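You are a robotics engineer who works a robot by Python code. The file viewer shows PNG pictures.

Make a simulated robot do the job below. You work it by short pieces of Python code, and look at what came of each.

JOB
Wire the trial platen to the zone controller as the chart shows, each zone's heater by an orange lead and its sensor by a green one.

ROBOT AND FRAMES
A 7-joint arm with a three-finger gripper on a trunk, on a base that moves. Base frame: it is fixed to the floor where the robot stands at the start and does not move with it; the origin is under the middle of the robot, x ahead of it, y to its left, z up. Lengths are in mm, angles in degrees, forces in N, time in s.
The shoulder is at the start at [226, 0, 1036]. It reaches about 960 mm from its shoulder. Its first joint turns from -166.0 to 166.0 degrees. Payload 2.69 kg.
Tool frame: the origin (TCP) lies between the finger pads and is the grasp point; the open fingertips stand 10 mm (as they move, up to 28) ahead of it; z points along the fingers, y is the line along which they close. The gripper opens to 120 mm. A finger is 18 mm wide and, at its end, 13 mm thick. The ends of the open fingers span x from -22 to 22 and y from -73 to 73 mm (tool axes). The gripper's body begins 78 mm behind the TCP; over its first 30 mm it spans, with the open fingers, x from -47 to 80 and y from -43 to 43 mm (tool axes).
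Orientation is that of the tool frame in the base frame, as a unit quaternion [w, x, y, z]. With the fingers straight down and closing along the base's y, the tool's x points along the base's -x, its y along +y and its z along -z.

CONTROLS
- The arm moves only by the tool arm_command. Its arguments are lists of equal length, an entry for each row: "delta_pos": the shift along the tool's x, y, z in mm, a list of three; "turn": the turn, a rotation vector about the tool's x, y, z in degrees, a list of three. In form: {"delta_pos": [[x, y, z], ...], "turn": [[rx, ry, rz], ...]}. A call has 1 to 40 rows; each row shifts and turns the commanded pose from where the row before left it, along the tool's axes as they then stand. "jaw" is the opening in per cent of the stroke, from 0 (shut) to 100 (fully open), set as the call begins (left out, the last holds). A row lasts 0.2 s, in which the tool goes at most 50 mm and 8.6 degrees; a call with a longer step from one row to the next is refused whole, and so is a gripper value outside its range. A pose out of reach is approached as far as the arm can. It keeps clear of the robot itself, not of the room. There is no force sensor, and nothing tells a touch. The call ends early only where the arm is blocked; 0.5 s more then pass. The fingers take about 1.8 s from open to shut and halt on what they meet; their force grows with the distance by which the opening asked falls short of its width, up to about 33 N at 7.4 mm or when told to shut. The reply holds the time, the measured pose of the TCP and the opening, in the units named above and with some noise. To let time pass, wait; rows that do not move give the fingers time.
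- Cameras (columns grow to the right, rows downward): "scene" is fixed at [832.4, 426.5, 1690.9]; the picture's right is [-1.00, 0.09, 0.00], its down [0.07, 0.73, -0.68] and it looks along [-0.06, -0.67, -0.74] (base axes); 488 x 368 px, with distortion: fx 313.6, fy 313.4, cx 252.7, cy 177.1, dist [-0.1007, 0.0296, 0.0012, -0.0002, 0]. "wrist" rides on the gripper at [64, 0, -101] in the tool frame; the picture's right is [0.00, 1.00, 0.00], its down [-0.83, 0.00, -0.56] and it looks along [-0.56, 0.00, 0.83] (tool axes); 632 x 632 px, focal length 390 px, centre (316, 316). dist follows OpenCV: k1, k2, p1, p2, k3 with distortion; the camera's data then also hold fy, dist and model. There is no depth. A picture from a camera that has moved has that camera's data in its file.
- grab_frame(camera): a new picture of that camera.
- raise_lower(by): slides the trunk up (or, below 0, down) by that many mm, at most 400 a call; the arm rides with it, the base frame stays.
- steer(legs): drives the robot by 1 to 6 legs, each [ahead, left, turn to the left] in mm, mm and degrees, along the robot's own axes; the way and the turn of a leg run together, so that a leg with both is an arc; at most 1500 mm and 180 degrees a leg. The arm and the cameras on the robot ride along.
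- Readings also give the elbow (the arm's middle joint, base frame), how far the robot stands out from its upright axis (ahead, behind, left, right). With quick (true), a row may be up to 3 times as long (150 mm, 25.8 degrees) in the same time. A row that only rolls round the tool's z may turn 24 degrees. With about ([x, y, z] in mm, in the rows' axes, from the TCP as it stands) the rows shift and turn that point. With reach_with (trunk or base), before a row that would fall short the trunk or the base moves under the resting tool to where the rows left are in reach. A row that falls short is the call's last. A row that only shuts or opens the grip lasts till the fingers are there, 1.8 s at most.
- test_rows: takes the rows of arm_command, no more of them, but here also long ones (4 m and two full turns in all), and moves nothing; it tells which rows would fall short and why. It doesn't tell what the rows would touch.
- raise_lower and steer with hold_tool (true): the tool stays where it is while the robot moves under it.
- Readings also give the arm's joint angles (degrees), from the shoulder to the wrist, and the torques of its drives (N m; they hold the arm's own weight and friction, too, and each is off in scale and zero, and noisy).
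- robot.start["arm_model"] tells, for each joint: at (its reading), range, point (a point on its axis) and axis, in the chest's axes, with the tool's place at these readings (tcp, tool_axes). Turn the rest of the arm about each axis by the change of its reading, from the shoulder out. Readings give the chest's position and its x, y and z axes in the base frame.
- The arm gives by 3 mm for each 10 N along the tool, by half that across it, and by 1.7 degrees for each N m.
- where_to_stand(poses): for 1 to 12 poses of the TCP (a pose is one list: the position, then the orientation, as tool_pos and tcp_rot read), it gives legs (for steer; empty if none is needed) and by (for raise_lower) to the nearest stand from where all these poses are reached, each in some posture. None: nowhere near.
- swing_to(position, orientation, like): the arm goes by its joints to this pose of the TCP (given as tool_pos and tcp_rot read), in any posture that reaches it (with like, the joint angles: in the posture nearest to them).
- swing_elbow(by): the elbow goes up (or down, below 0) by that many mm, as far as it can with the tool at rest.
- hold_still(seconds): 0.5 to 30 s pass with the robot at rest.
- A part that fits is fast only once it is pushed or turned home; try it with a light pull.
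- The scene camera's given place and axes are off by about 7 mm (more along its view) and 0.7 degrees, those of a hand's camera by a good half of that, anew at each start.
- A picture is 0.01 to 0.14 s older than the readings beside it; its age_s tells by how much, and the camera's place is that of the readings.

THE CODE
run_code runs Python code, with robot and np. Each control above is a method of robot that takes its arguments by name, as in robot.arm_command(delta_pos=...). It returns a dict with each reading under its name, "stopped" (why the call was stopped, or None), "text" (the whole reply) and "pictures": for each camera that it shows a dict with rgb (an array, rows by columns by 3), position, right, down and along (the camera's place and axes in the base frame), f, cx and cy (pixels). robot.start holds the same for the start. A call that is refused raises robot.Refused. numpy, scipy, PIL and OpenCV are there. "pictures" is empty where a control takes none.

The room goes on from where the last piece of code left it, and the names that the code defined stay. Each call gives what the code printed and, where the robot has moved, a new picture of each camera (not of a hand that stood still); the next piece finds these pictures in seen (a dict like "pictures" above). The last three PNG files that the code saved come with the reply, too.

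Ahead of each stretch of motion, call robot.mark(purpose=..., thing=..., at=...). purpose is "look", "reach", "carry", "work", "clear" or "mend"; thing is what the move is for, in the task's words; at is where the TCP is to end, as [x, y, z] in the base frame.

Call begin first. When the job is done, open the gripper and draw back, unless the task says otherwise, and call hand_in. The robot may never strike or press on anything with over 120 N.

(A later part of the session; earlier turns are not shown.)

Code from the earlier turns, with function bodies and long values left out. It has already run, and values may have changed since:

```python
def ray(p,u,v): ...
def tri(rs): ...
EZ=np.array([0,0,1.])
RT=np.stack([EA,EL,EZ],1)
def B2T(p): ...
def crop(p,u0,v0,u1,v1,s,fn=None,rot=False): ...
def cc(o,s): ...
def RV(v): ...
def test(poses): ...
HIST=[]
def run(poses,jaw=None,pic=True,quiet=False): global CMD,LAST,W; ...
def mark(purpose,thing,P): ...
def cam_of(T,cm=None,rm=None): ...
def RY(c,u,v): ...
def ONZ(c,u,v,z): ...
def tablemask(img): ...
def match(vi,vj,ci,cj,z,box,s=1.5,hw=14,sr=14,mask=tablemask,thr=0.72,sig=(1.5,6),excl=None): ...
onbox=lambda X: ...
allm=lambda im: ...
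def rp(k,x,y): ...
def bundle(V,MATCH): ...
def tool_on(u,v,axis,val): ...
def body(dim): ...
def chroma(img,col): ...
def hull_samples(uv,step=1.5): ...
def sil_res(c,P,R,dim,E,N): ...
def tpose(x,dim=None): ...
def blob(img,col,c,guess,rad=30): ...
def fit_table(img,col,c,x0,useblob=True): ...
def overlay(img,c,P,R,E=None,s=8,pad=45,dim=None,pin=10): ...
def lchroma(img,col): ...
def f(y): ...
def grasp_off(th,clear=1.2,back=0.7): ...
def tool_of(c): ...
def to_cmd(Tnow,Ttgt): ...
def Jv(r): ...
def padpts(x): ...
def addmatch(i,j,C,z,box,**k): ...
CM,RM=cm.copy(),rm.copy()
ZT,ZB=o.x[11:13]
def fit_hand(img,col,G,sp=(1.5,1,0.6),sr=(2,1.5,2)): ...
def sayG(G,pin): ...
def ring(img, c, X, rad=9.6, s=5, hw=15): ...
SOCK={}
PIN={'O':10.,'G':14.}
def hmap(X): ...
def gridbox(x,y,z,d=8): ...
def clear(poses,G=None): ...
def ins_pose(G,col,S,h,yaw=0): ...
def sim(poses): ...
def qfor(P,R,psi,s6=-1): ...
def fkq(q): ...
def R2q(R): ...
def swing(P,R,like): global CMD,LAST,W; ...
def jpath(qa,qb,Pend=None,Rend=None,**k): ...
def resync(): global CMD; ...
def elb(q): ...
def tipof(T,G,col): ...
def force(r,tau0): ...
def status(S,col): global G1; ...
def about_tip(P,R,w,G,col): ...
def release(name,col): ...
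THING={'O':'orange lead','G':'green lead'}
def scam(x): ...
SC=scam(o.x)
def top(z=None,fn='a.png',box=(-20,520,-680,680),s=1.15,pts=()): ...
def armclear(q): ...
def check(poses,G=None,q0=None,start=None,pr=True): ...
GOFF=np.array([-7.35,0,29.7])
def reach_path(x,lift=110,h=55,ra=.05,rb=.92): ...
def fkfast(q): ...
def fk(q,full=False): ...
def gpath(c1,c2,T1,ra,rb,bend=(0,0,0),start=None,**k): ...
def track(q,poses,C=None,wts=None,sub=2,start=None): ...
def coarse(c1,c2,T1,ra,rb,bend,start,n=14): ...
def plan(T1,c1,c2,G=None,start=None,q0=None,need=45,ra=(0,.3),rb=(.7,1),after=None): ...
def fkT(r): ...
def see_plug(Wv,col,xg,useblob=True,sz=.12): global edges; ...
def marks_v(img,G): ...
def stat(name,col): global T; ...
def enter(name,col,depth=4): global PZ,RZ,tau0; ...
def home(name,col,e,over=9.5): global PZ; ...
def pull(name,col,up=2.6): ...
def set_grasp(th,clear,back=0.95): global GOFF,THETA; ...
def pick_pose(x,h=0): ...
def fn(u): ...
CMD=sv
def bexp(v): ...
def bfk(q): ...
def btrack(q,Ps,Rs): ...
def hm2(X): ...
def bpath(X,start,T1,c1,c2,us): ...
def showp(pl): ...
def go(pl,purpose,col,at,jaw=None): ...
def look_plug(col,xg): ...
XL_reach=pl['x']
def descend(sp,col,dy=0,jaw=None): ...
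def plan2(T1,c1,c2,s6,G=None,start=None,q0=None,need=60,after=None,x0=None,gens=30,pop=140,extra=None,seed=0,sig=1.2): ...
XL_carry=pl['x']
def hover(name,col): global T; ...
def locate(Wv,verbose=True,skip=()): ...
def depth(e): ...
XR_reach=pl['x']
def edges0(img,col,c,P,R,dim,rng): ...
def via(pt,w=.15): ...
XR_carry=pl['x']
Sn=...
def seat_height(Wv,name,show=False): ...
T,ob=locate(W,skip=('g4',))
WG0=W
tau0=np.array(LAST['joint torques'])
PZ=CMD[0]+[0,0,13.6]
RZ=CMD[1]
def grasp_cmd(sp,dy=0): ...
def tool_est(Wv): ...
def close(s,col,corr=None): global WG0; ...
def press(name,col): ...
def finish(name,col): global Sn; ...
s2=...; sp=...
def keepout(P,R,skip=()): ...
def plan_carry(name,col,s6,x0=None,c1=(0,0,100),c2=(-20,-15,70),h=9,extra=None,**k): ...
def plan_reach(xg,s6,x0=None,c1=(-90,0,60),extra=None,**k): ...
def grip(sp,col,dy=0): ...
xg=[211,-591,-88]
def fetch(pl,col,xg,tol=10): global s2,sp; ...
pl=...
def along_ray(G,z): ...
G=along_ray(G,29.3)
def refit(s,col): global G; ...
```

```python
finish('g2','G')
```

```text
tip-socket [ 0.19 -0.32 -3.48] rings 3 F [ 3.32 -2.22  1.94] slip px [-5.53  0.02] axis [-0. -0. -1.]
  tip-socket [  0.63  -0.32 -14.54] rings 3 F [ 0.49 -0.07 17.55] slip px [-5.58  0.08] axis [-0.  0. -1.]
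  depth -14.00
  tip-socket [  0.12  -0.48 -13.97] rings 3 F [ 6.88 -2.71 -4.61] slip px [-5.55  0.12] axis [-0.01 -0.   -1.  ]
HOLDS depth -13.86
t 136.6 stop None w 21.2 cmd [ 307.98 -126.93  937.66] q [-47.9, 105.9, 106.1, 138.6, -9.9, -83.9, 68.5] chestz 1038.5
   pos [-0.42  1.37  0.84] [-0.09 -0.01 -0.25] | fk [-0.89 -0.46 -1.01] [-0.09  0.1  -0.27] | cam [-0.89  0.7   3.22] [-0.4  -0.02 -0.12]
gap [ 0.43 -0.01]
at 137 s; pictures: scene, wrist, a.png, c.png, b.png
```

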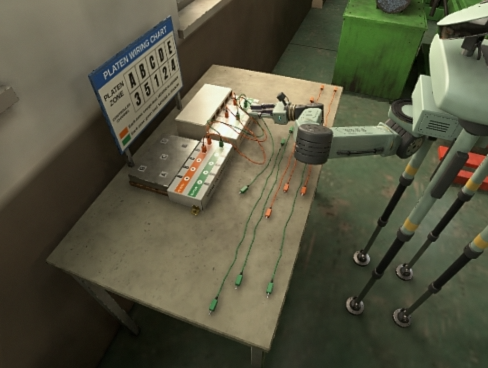

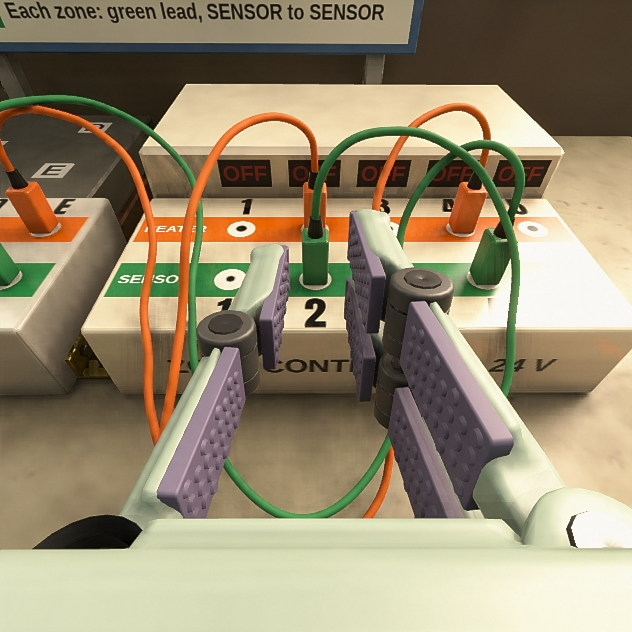

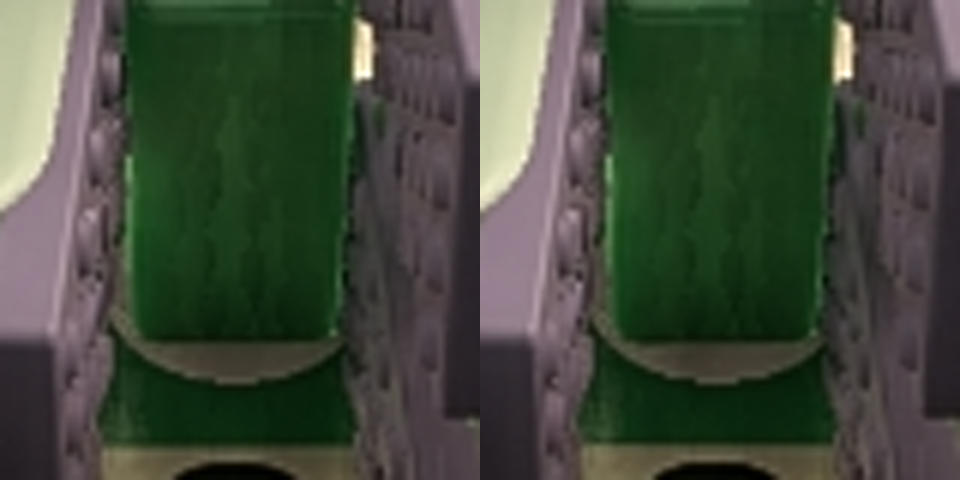

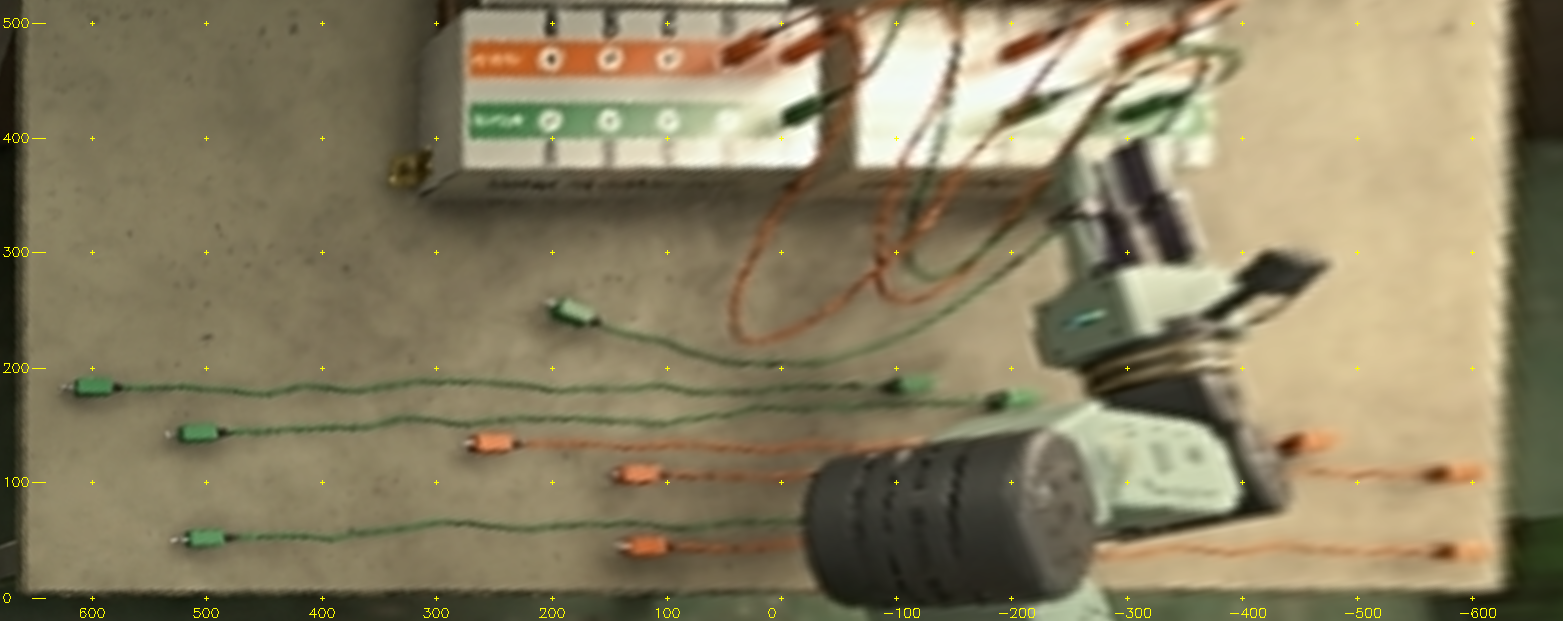

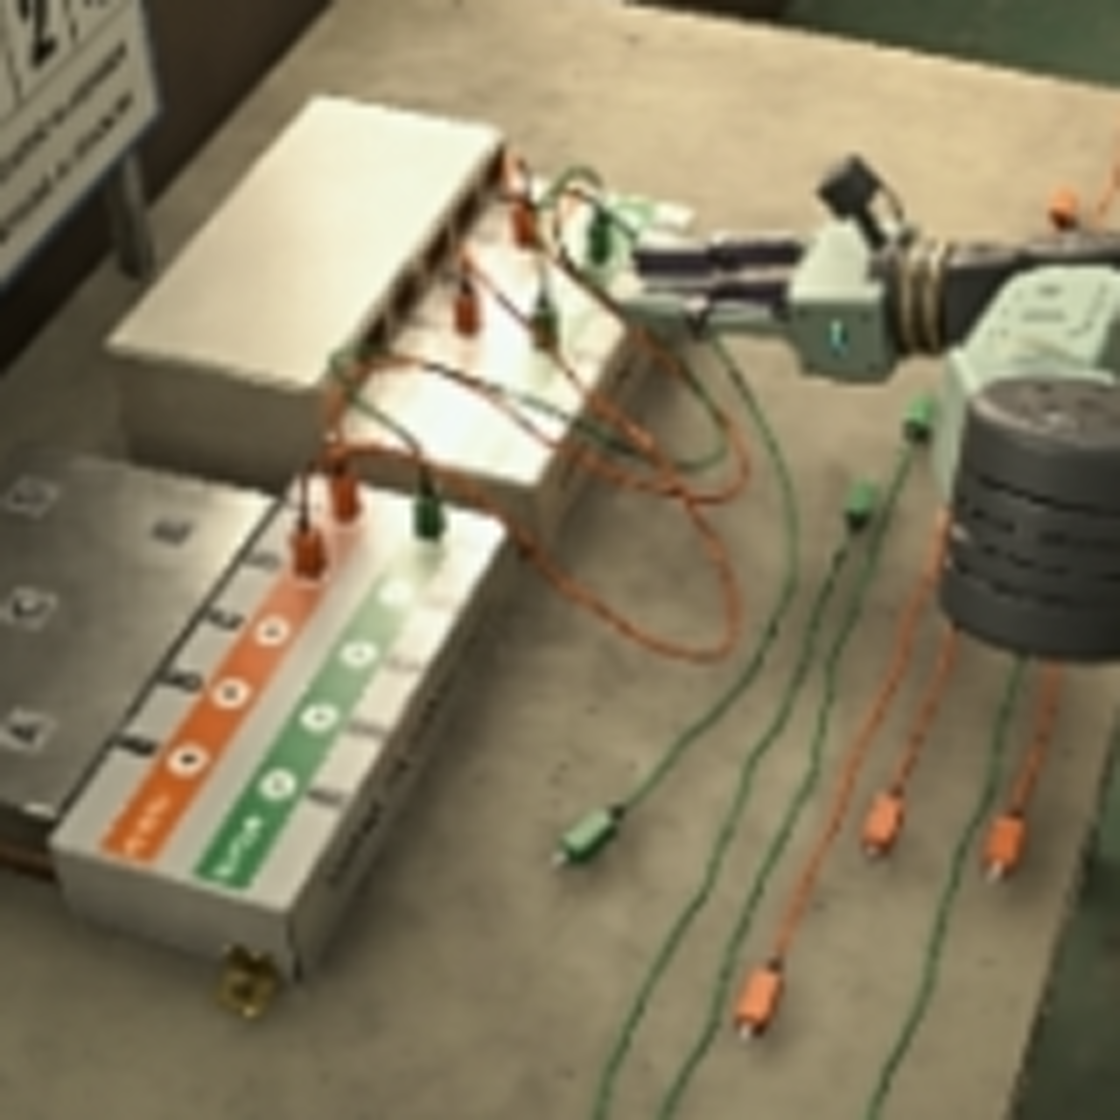

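```python
xg=[249,181,68]
pl=plan_reach(xg,+1,XL_reach,c1=(-40,0,60));showp(pl)
```

```text
cost 28.6 [-1.4 -1.7  1.5 -0.4 -0.5 -1.2  1.3 -1.7 -1.2  0.1 -0.3  0.7 -1.4]
rows 23 hand [97, 99, 96, 95, 98, 103, 103, 106, 108, 105, 102, 99, 96, 94, 93, 91, 91, 90, 89, 87, 77, 61, 52] arm 74 margin 4 minq6 5 maxstep 15 end [-73. 120.  98. 107.  75.  77.  81.] elbz 1211
robust [(1, -5, 73), (1, -1, 73), (1, 4, 73)] nv [ 0.19  0.63  0.3  -0.   -0.18  0.11 -0.65]
[[ -49  107  105  140  -10  -84   68  303 -125  946    0  -12]
 [ -54  106  105  142   -4  -79   66  300 -115  954   -4   -9]
 [ -63  105  107  142    8  -67   62  300  -98  959  -11   -5]
 [ -71  104  108  141   19  -51   59  300  -80  961  -19   -3]
 [ -78  103  107  137   28  -36   55  301  -64  962  -26   -3]
 [ -83  100  105  133   37  -21   53  300  -50  962  -33   -5]
 [ -86   96  100  129   44   -5   52  300  -37  961  -39   -8]
 [ -87   91   95  125   47   10   54  299  -25  961  -45  -12]
 [ -87   88   91  120   47   23   59  298  -13  960  -50  -16]
 [ -86   88   88  116   46   33   64  297   -2  959  -54  -21]
 [ -84   90   86  111   46   42   68  295    9  958  -58  -26]
 [ -82   92   85  107   45   50   72  294   20  957  -62  -32]
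 [ -80   94   84  104   46   57   76  292   31  955  -66  -38]
 [ -78   97   84  100   47   63   80  289   43  954  -69  -44]
 [ -76  100   85   98   48   69   83  287   55  952  -72  -51]
 [ -74  103   85   96   50   73   86  283   67  950  -74  -58]
 [ -73  106   87   95   53   76   89  280   81  948  -75  -65]
 [ -72  109   88   96   57   79   90  275   95  945  -74  -72]
 [ -72  113   90   97   60   80   91  270  111  941  -68  -80]
 [ -72  116   92  100   65   80   89  263  129  935  -20  -86]
 [ -72  119   95  103   70   79   85  254  150  927   58  -82]
 [ -73  120   97  106   74   77   81  245  166  912   68  -78]
 [ -73  120   98  107   75   77   81  244  168  903   68  -78]]
at 137 s; pictures: none, as the robot has not moved
```

```python
if fetch(pl,'G',xg):
    pl=plan_carry('gD','G',-1,x0=XL_carry,c2=(-80,10,60));showp(pl)
```

```text
t 141.6 stop None w 21.2 cmd [243.94 168.48 902.63] q [-74.3, 106.8, 87.7, 106.9, 84.9, 89.5, 79.0] chestz 1035.6
   pos [-1.55  2.09  2.37] [-0.15  0.02  0.03] | fk [-1.37  1.62  2.31] [-0.16  0.04  0.06] | cam [-1.69  0.71  2.54] [-0.14 -0.08  0.27]
  dq [ -1. -13. -10.  -0.  10.  13.  -2.]
  plug at [248.37 182.41  68.19] free dz [-0.4, -1.6] n 111 rms [0.14, 0.57] in tool [ 2.87 -0.87 80.42] yaw 0.1
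t 142.7 stop None w 21.2 cmd [244.96 168.45 850.93] q [-73.5, 103.4, 92.8, 108.3, 89.7, 85.8, 77.0] chestz 1035.6
   pos [-1.22  1.31  2.77] [-0.31  0.03 -0.05] | fk [-0.86  0.77  2.02] [-0.3   0.08 -0.04] | cam [-1.93  0.7   2.57] [-0.27 -0.08  0.2 ]
  plug at [248.47 183.82  68.3 ] free dz [-0.4, -0.1] n 123 rms [0.2, 0.36] in tool [-9.14  0.93 30.36] yaw 0.2
  off [-1.66  0.93  0.6 ] [-0.38, 14.98, -10.28, -1.77, 0.41, 0.16, -0.06] [-613.0, 0.0]
  plug at [248.35 184.07  68.2 ] free dz [-0.9, -0.9] n 129 rms [0.21, 0.5] in tool [-7.67 -0.16 29.61] yaw 0.2
  width 14.1 dx [-0.32 -0.1   0.02  0.02 -0.   -0.02] sd 0.28
  plug [-7.37 -0.1  29.53] pitch 11.85 yaw -0.02 roll -0.02 tip [-35.75  -0.12  35.48]
  back 0.9
cost 32.1 [-0.2 -0.9 -1.2 -0.5  4.1 -1.6  1.6 -2.7  1.3 -1.  -2.3 -1.5 -0.1]
rows 29 hand [7, 27, 44, 58, 71, 81, 91, 102, 113, 124, 135, 147, 159, 170, 167, 150, 133, 120, 111, 105, 104, 107, 112, 120, 124, 61, 36, 15, 9] arm 63 margin 12 minq6 4 maxstep 14 end [-77. 110. 111. 127.   8. -45.  61.] elbz 1149
robust [(1, 3, 40), (1, 7, 51), (1, 13, 71)] nv [ 0.03  0.57  0.42  0.   -0.41 -0.57  0.  ]
keepout 27
[[ -74  104   92  108   89   86   77  245  170  860   68  -78]
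 [ -75  104   89  105   83   88   82  243  169  883   61  -83]
 [ -76  102   85  101   76   90   86  242  167  903  -48  -88]
 [ -76  100   83   96   70   93   90  241  164  919  -91  -80]
 [ -76   99   81   91   64   95   92  239  162  933  -96  -73]
 [ -75   97   79   87   58   98   93  238  160  946  -98  -65]
 [ -75   95   78   83   53  100   94  237  158  959  -98  -57]
 [ -74   93   76   79   48  102   93  237  155  970  -97  -49]
 [ -74   91   75   77   43  103   91  236  153  981  -97  -42]
 [ -75   88   74   75   38  103   88  235  150  992  -95  -34]
 [ -75   86   74   75   34  101   85  235  148 1002  -93  -27]
 [ -77   84   73   76   29   99   81  235  145 1011  -91  -20]
 [ -79   81   72   78   26   95   77  236  142 1020  -87  -13]
 [ -81   78   72   81   23   89   73  237  139 1029  -84   -7]
 [ -84   75   72   86   21   83   70  238  136 1036  -79   -1]
 [ -87   72   73   91   19   75   67  240  133 1042  -73    3]
 [ -91   69   74   97   19   66   64  242  129 1046  -67    7]
 [ -94   67   75  103   20   57   61  246  126 1049  -60   10]
 [ -98   66   77  109   21   46   59  250  123 1050  -52   12]
 [-101   66   80  115   23   35   56  256  119 1048  -44   13]
 [-104   67   84  121   26   23   54  263  116 1044  -36   12]
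 [-105   72   88  126   28   10   52  271  113 1036  -29   10]
 [-104   80   92  130   29   -4   51  281  110 1026  -22    6]
 [-101   90   96  132   26  -17   51  292  107 1013  -16    2]
 [ -97   99   99  134   21  -28   53  304  105  997  -11   -2]
 [ -91  106  103  134   15  -36   56  317  103  980   -6   -6]
 [ -84  112  107  132    9  -43   59  336  100  956   -2  -10]
 [ -79  111  111  129    8  -45   61  354   98  936    0  -12]
 [ -77  110  111  127    8  -45   61  362   97  930    0  -12]]
at 144 s; pictures: scene, wrist, a.png
```

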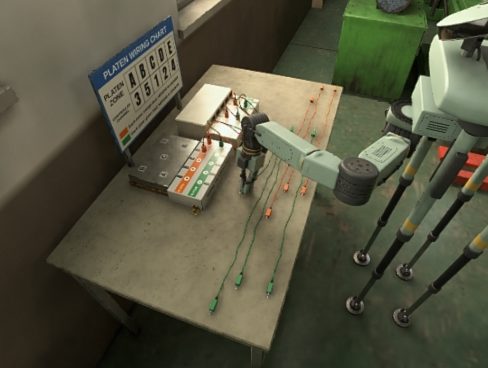

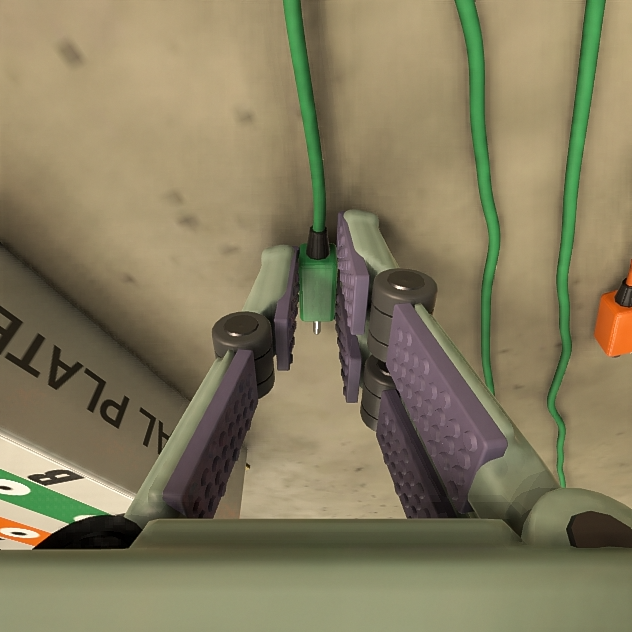

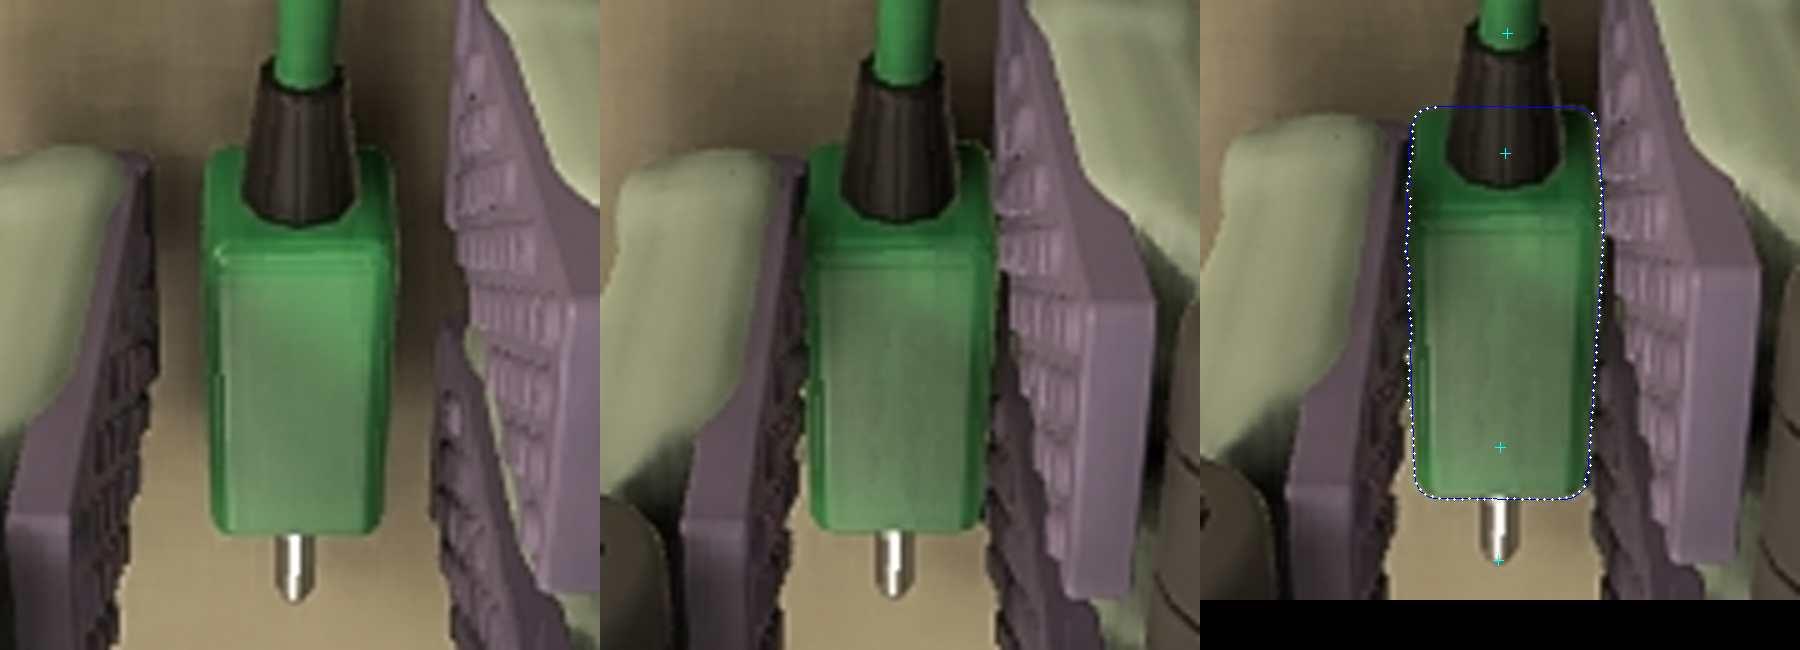

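```python
PLOG=[]
def go(pl,purpose,col,at,jaw=None):
    tt=test(pl['path'])
    if not(pl['ok'] and tt.startswith('every')): print('NOT RUN',pl['ok'],tt);return False
    st=(list(CMD),LAST['joint angles'])
    mark(purpose,THING[col],at);r=run(pl['path'],jaw=jaw);dq=np.array(r['joint angles'])-pl['qs'][-1];print('  dq',dq.round());PLOG.append((st,pl['path'],r['joint angles']))
    return r['stopped'] is None and abs(dq).max()<40
if go(pl,'carry','G',pl['T'][0]): e=hover('gD','G')
```

```text
t 150.5 stop None w 14.1 cmd [361.55  97.09 930.26] q [-78.6, 107.6, 109.8, 127.6, 6.9, -44.8, 64.8] chestz 1039.5
   pos [-1.57 -1.06  1.04] [ 0.03 -0.04 -0.05] | fk [-1.59 -0.7  -1.78] [ 0.02  0.09 -0.11] | cam [-2.82  0.37  1.68] [-0.23 -0.01  0.  ]
  dq [-1. -3. -1.  0. -1.  0.  4.]
  locate [ 0.47  0.05 -0.6  -0.07  0.05 -0.06] [('oA', 88), ('oB', 89), ('oC', 83), ('gB', 90), ('gC', 51), ('gD', 84)] maxres 0.26
  tip-socket [-2.18 -0.85  8.69] axis [-0. -0. -1.] slip px [-0.61 -0.14]
at 150 s; pictures: scene, wrist, a.png
```

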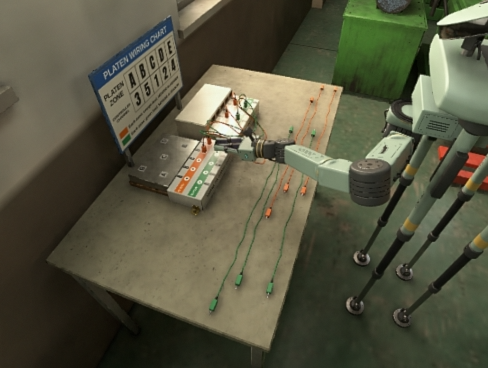

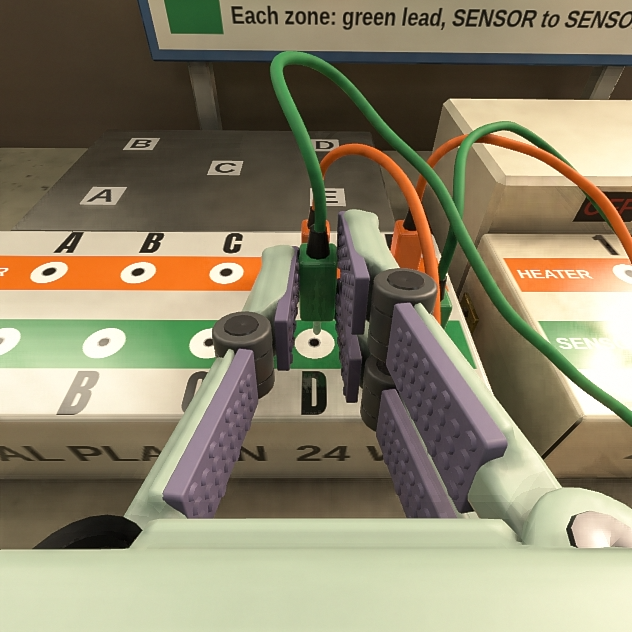

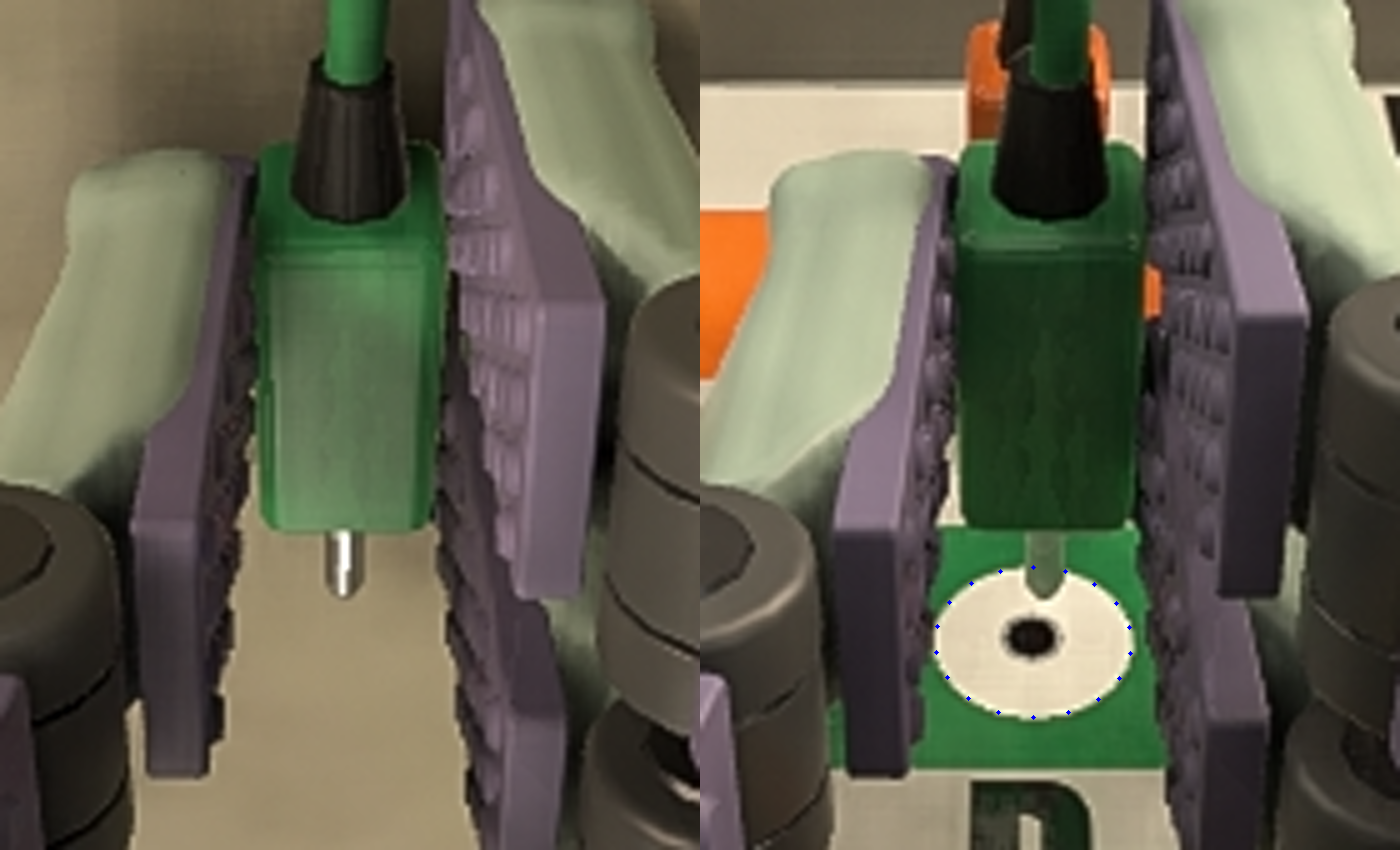

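```python
finish('gD','G')
```

```text
tip-socket [ 1.07  0.5  -1.25] rings 6 F [ 2.34 -0.57  2.17] slip px [-0.6  -0.16] axis [ 0. -0. -1.]
  tip-socket [ -0.02   0.26 -14.17] rings 5 F [-1.29 -2.05 14.37] slip px [-0.62 -0.13] axis [-0.  0. -1.]
  depth -14.19
  tip-socket [  0.08   0.15 -13.95] rings 5 F [-0.34 -2.49 -8.21] slip px [-0.64 -0.14] axis [-0.01 -0.   -1.  ]
HOLDS depth -13.88
t 155.6 stop None w 21.4 cmd [308.69  97.86 938.53] q [-86.4, 109.5, 108.2, 136.5, 7.9, -46.0, 64.7] chestz 1038.1
   pos [0.92 0.93 2.67] [-0.2   0.16 -0.12] | fk [-0.96 -0.09 -0.79] [-0.18  0.28 -0.16] | cam [-1.98  0.61  3.55] [-0.43  0.17 -0.03]
gap [ 0.55 -0.15]
at 156 s; pictures: scene, wrist, a.png, c.png, b.png
```

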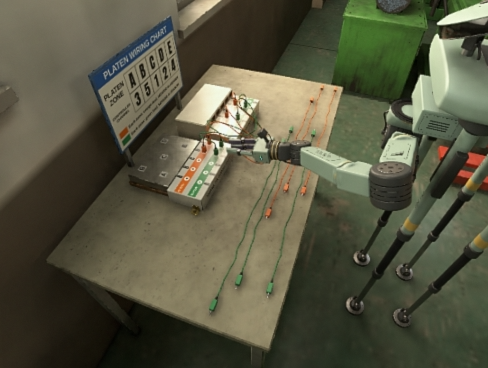

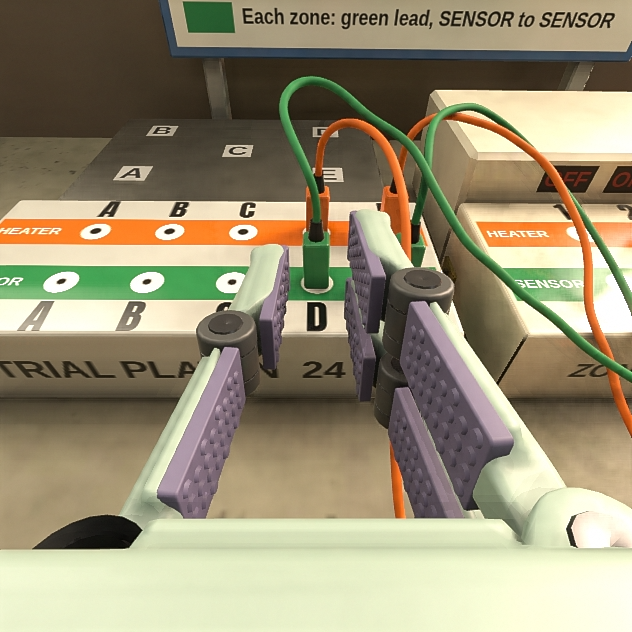

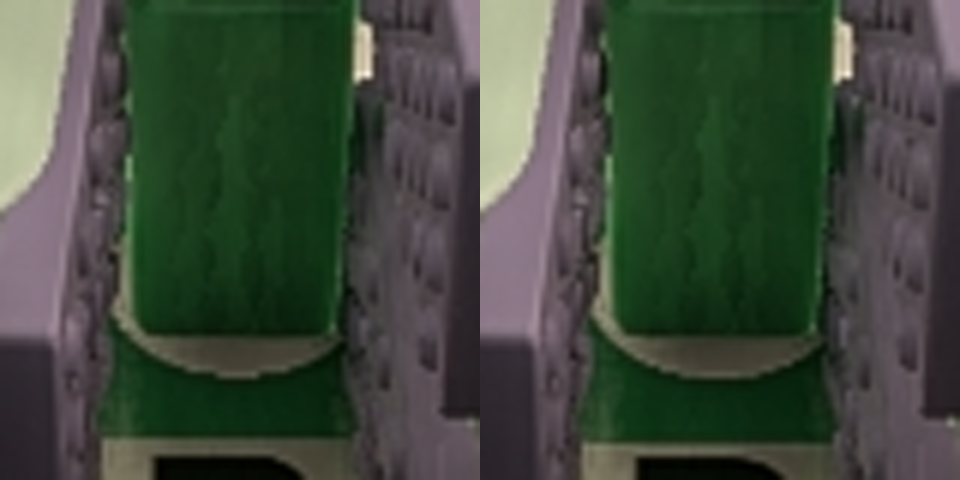

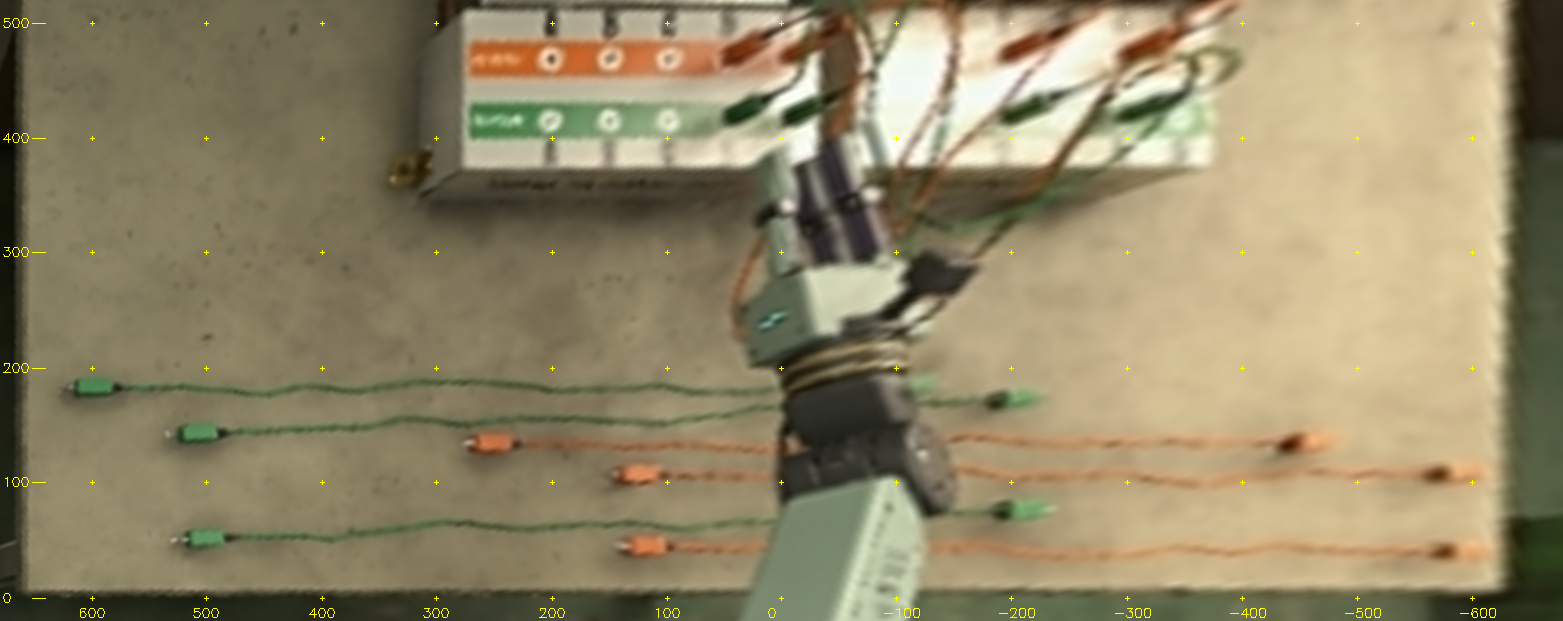

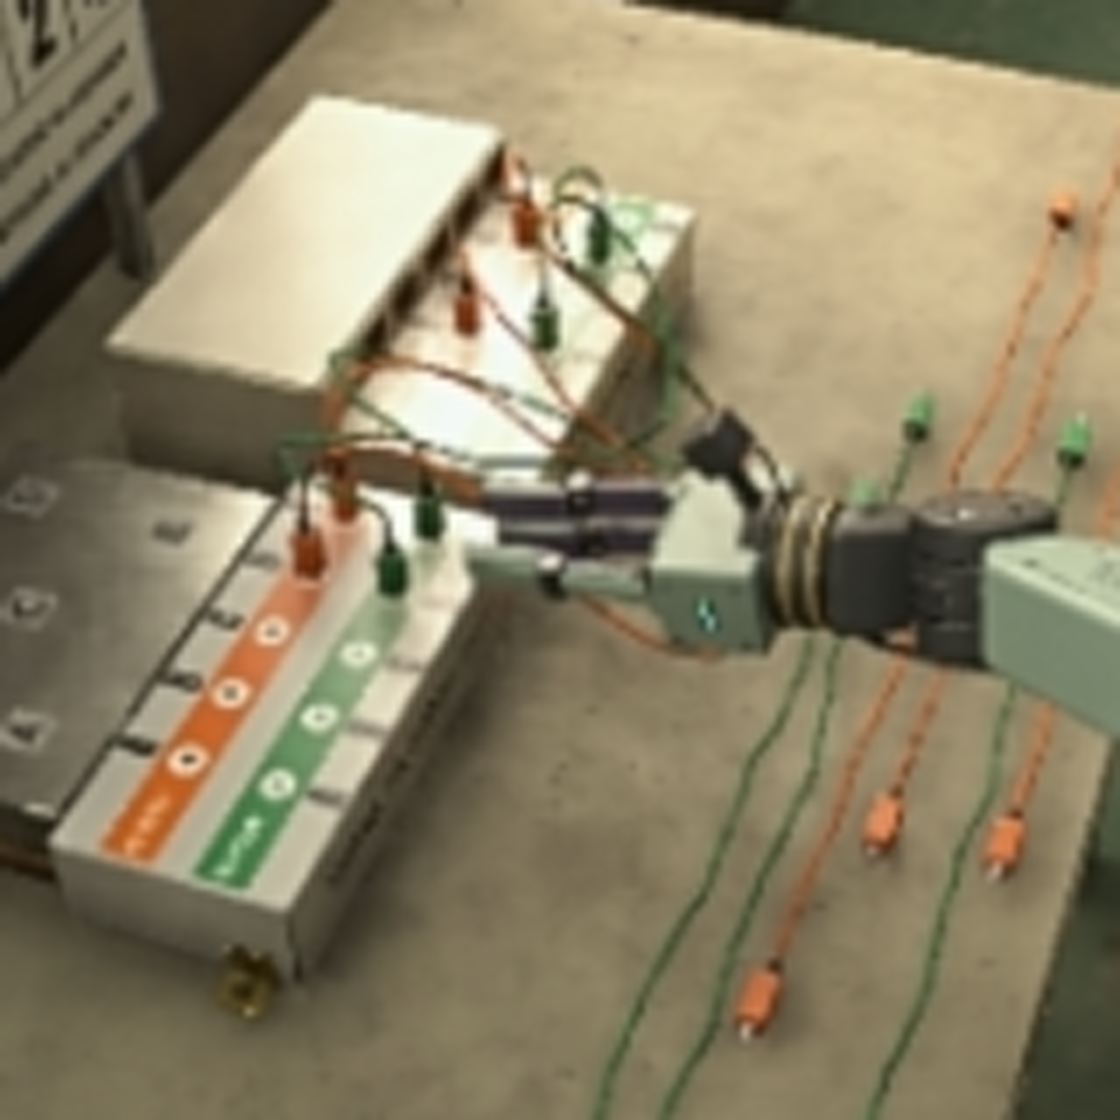

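```python
def camS(u,v):
    o,d=ray(SC,u,v);return B2T(o),RT.T@d
def curve3(cA,ptsA,raysB):
    out=[]
    RB=[(a[0],(a[1]*(1-t)+b[1]*t)/np.linalg.norm(a[1]*(1-t)+b[1]*t)) for a,b in zip(raysB,raysB[1:]) for t in np.linspace(0,1,25)]
    for uv in ptsA:
        ra=RY(cA,*uv);c=[tri([ra,rb]) for rb in RB];k=int(np.argmin([x[1][0] for x in c]));out.append(np.r_[c[k][0]-[0,0,ZB],c[k][1][0]])
    return np.array(out)
def camW(Wv):
    T_,ob=locate(Wv,False);return cam_of(T_)
WAa=[x for x in HIST if x[0]['t']==136.6][-1][2];cA=camW(WAa)
c7=cc((160,70),7)
print(curve3(cA,[(313,150),(295,124),(270,117),(240,128),(212,160),(195,205),(186,260),(180,320)],[camS(*c7(*p)) for p in[(464,285),(459,255),(465,250),(480,280),(520,335),(570,392),(620,440)]]).round())
WBb=[x for x in HIST if x[0]['t']==131.4][-1][2];cB_=camW(WBb)
crop(WAa,100,80,420,400,3,'a.png');crop(Sn,200,85,270,150,14,'b.png')
```

```text
[[ 440. -125.   51.    0.]
 [ 432. -115.   68.    0.]
 [ 430. -103.   72.    0.]
 [ 422.  -89.   70.    0.]
 [ 398.  -78.   65.    0.]
 [ 380.  -71.   51.    0.]
 [ 362.  -67.   34.    0.]
 [ 341.  -64.   16.    0.]]
at 156 s; pictures: a.png, b.png
```

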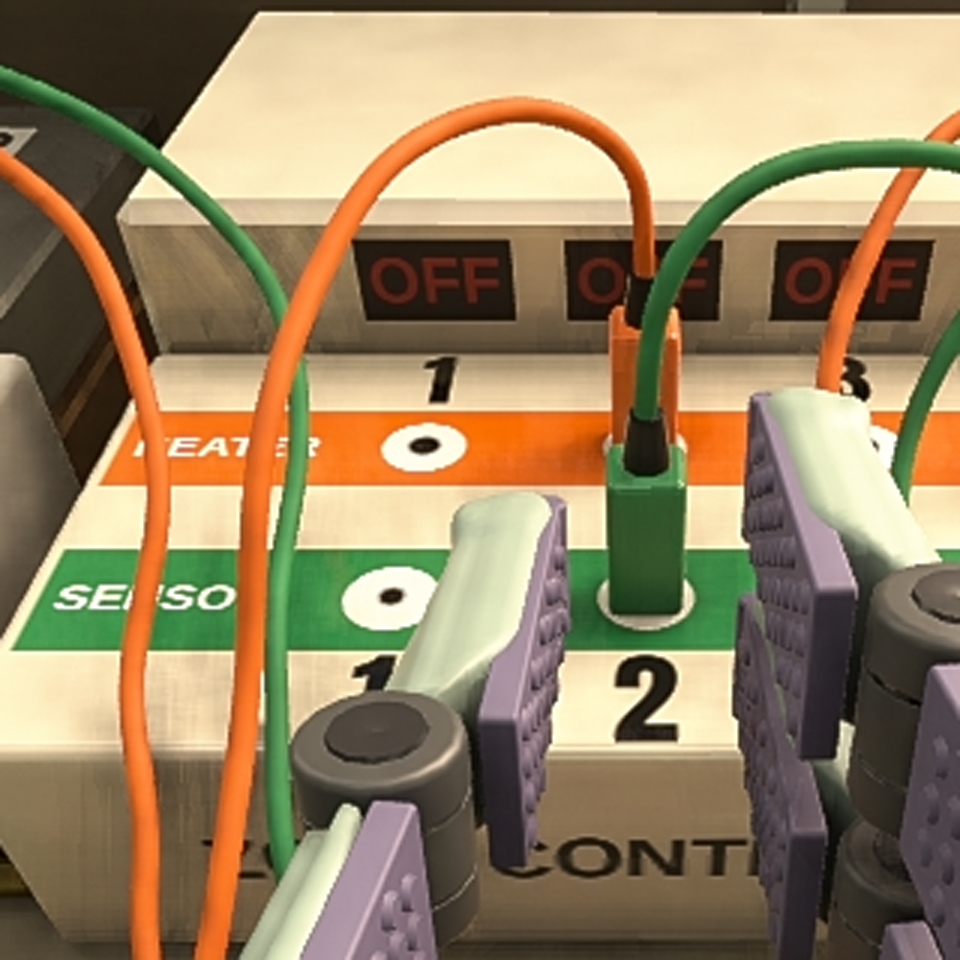

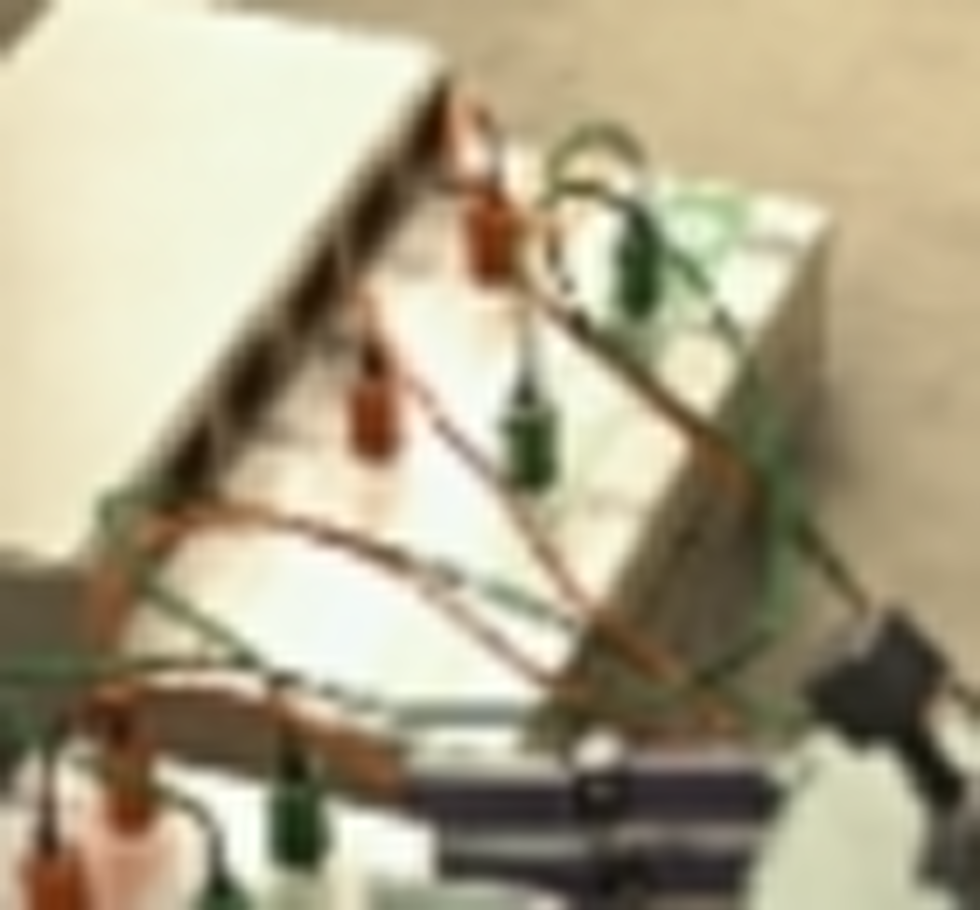

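```python
def enter(name,col,depth=4,gain=.8):
    global tau0,PZ,RZ
    tau0=np.array(LAST['joint torques']);R=CMD[1];p=T[1]@G[1][:,0];w=np.degrees(np.cross(p,-EZ));R=RV(w)@R
    Pt=SOCK[name]-RV(w)@T[1]@(G[0]+G[1][:,0]*(15+PIN[col]));PZ=CMD[0]+(Pt-T[0])*[gain,gain,1];RZ=R;h=CMD[0][2]-PZ[2]
    mark('work',THING[col],PZ-[0,0,PIN[col]])
    run([(PZ+[0,0,z],R) for z in (h*.62,h*.25,-depth*.3,-depth)],quiet=True)
    return stat(name,col)
set_grasp(8,4.3,1.1)
xg=[134.7,253.2,89.5]
pl=plan_reach(xg,+1,XL_reach,c1=(-50,0,50),extra=lambda P,R,q:.3*np.clip(q[:,:,1].max(1)-110,0,None));showp(pl)
```

```text
grasp 8 [-7.76  0.   29.76]
cost 27.8 [-0.9 -1.   0.5  0.   0.3 -1.7  1.5 -1.  -1.4 -1.6 -1.5  0.8 -0.9]
rows 23 hand [95, 99, 101, 102, 102, 101, 101, 105, 111, 117, 124, 121, 117, 113, 110, 106, 102, 99, 94, 90, 80, 63, 54] arm 56 margin 9 minq6 7 maxstep 17 end [-94. 114.  89. 116.  75.  83.  69.] elbz 1184
robust [(1, 0, 66), (1, 3, 62), (1, 9, 49)] nv [ 0.18  0.51  0.27  0.    0.3  -0.07 -0.74]
[[ -88  110  107  137    9  -45   64  302   99  945   -1  -11]
 [ -93  107  106  137   16  -36   63  294  101  952   -6   -9]
 [ -99  100  104  134   26  -22   61  285  106  958  -14   -6]
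 [-104   89  100  130   35   -7   61  278  111  963  -21   -4]
 [-106   78   95  125   39   11   63  271  116  966  -29   -2]
 [-105   71   89  119   37   26   68  264  122  969  -37   -1]
 [-103   68   85  113   35   40   73  256  129  972  -45    0]
 [-100   68   82  107   32   51   77  248  137  974  -52   -2]
 [ -97   71   80  101   30   62   80  238  146  975  -59   -5]
 [ -95   74   79   96   30   71   82  229  155  975  -65  -10]
 [ -93   78   78   92   30   78   83  220  164  975  -71  -16]
 [ -91   83   78   89   32   84   84  210  173  973  -75  -22]
 [ -90   87   79   88   35   88   85  202  181  971  -79  -30]
 [ -89   91   80   88   38   91   86  193  189  968  -82  -37]
 [ -89   94   81   88   41   93   86  185  197  965  -85  -45]
 [ -89   98   81   90   45   94   86  177  204  961  -88  -53]
 [ -90  101   82   93   49   94   85  170  211  957  -90  -61]
 [ -91  104   83   97   54   93   84  162  218  952  -92  -69]
 [ -92  108   84  101   58   91   82  155  224  945  -95  -77]
 [ -93  111   85  106   64   89   78  149  230  938 -100  -85]
 [ -94  113   86  111   69   86   74  142  236  928   97  -87]
 [ -94  115   88  115   74   84   70  136  241  913   90  -82]
 [ -94  114   89  116   75   83   69  135  241  903   89  -82]]
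at 156 s; pictures: none, as the robot has not moved
```

```python
if fetch(pl,'O',xg):
    pl=plan_carry('oC','O',-1,x0=XL_carry,c2=(-80,15,60));showp(pl)
```

```text
t 160.6 stop None w 21.4 cmd [134.6  241.38 903.46] q [-93.8, 108.0, 85.1, 115.5, 79.0, 89.6, 68.3] chestz 1034.8
   pos [-0.17  0.66  2.74] [-0.05  0.1   0.03] | fk [-0.1  -0.44  3.86] [-0.09  0.12 -0.03] | cam [-0.39 -0.29  3.94] [-0.14  0.    0.27]
  dq [ 0. -6. -4. -0.  4.  7. -1.]
  plug at [134.34 253.53  90.19] free dz [0.1, 0.3] n 109 rms [0.18, 0.4] in tool [-0.83 -0.02 81.9 ] yaw 0.6
t 161.9 stop None w 21.4 cmd [134.63 241.8  850.86] q [-93.2, 104.6, 91.1, 117.3, 84.6, 85.7, 66.1] chestz 1034.8
   pos [-1.31  0.51  2.04] [-0.33  0.28 -0.18] | fk [-1.2   0.23  2.85] [-0.26  0.26 -0.15] | cam [-3.03  0.54  3.12] [-0.25  0.19  0.13]
  plug at [134.08 253.65  90.15] free dz [-0.5, 0.2] n 132 rms [0.15, 0.37] in tool [-7.41 -1.31 29.22] yaw 0.1
  off [ 0.35 -1.31 -0.53] [0.02, 13.44, -10.51, -1.27, 0.09, 0.29, -0.03] [-613.0, 0.0]
  width 13.8 dx [-0.83 -0.07 -0.06  0.16  0.01  0.  ] sd 0.28
  plug [-6.58 -0.07 29.17] pitch 7.82 yaw 0.00 roll -0.16 tip [-31.35  -0.07  32.57]
  back -0.2
cost 28.2 [-0.6 -0.8  0.3 -0.3  1.6 -1.6  1.4 -2.   1.  -0.7 -2.3 -1.  -0.4]
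rows 26 hand [7, 24, 38, 49, 58, 65, 73, 80, 88, 96, 105, 113, 117, 113, 105, 93, 85, 82, 84, 74, 63, 53, 42, 27, 10, 5] arm 52 margin 13 minq6 1 maxstep 14 end [-75. 106. 114. 115.  19. -39.  54.] elbz 1122
robust [(1, 8, 36), (1, 10, 44), (1, 14, 55)] nv [ 0.01  0.6   0.37  0.   -0.37 -0.6   0.05]
keepout 20
[[ -93  105   90  117   84   86   66  135  242  860   90  -82]
 [ -93  104   87  113   78   88   70  139  240  880  110  -87]
 [ -92  103   85  107   70   91   75  145  237  897 -111  -84]
 [ -91  101   84  101   64   94   78  151  234  910 -103  -76]
 [ -90   99   83   95   59   97   79  157  231  920 -100  -68]
 [ -88   97   82   90   53   99   80  164  228  930  -98  -60]
 [ -87   94   82   85   48  101   79  171  225  939  -96  -52]
 [ -86   92   81   81   43  102   78  178  221  947  -93  -45]
 [ -85   90   81   78   38  102   75  186  218  954  -91  -37]
 [ -85   87   80   76   34  101   73  194  214  961  -88  -30]
 [ -86   85   79   76   30   98   69  203  211  968  -84  -23]
 [ -87   82   79   77   27   94   66  212  207  973  -80  -17]
 [ -88   79   79   79   24   88   63  223  203  979  -75  -11]
 [ -90   76   79   83   22   81   60  233  198  983  -70   -5]
 [ -93   74   79   87   21   73   57  245  194  986  -63   -1]
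 [ -96   71   80   93   22   63   54  258  189  989  -56    2]
 [ -98   70   81   99   23   51   52  272  184  990  -49    4]
 [-100   69   83  105   26   39   50  287  179  989  -41    4]
 [-101   71   86  110   29   26   48  303  173  986  -33    3]
 [-101   76   90  114   32   13   46  318  169  982  -25    1]
 [ -98   83   95  118   34   -1   44  333  164  976  -19   -1]
 [ -95   93  100  120   32  -15   44  347  160  968  -13   -3]
 [ -89  101  106  121   27  -26   47  363  156  959   -7   -5]
 [ -82  107  111  120   21  -35   52  382  151  945   -2   -7]
 [ -76  107  113  116   19  -39   54  403  147  929    0   -8]
 [ -75  106  114  115   19  -39   54  411  145  923    0   -8]]
at 163 s; pictures: scene, wrist, a.png
```

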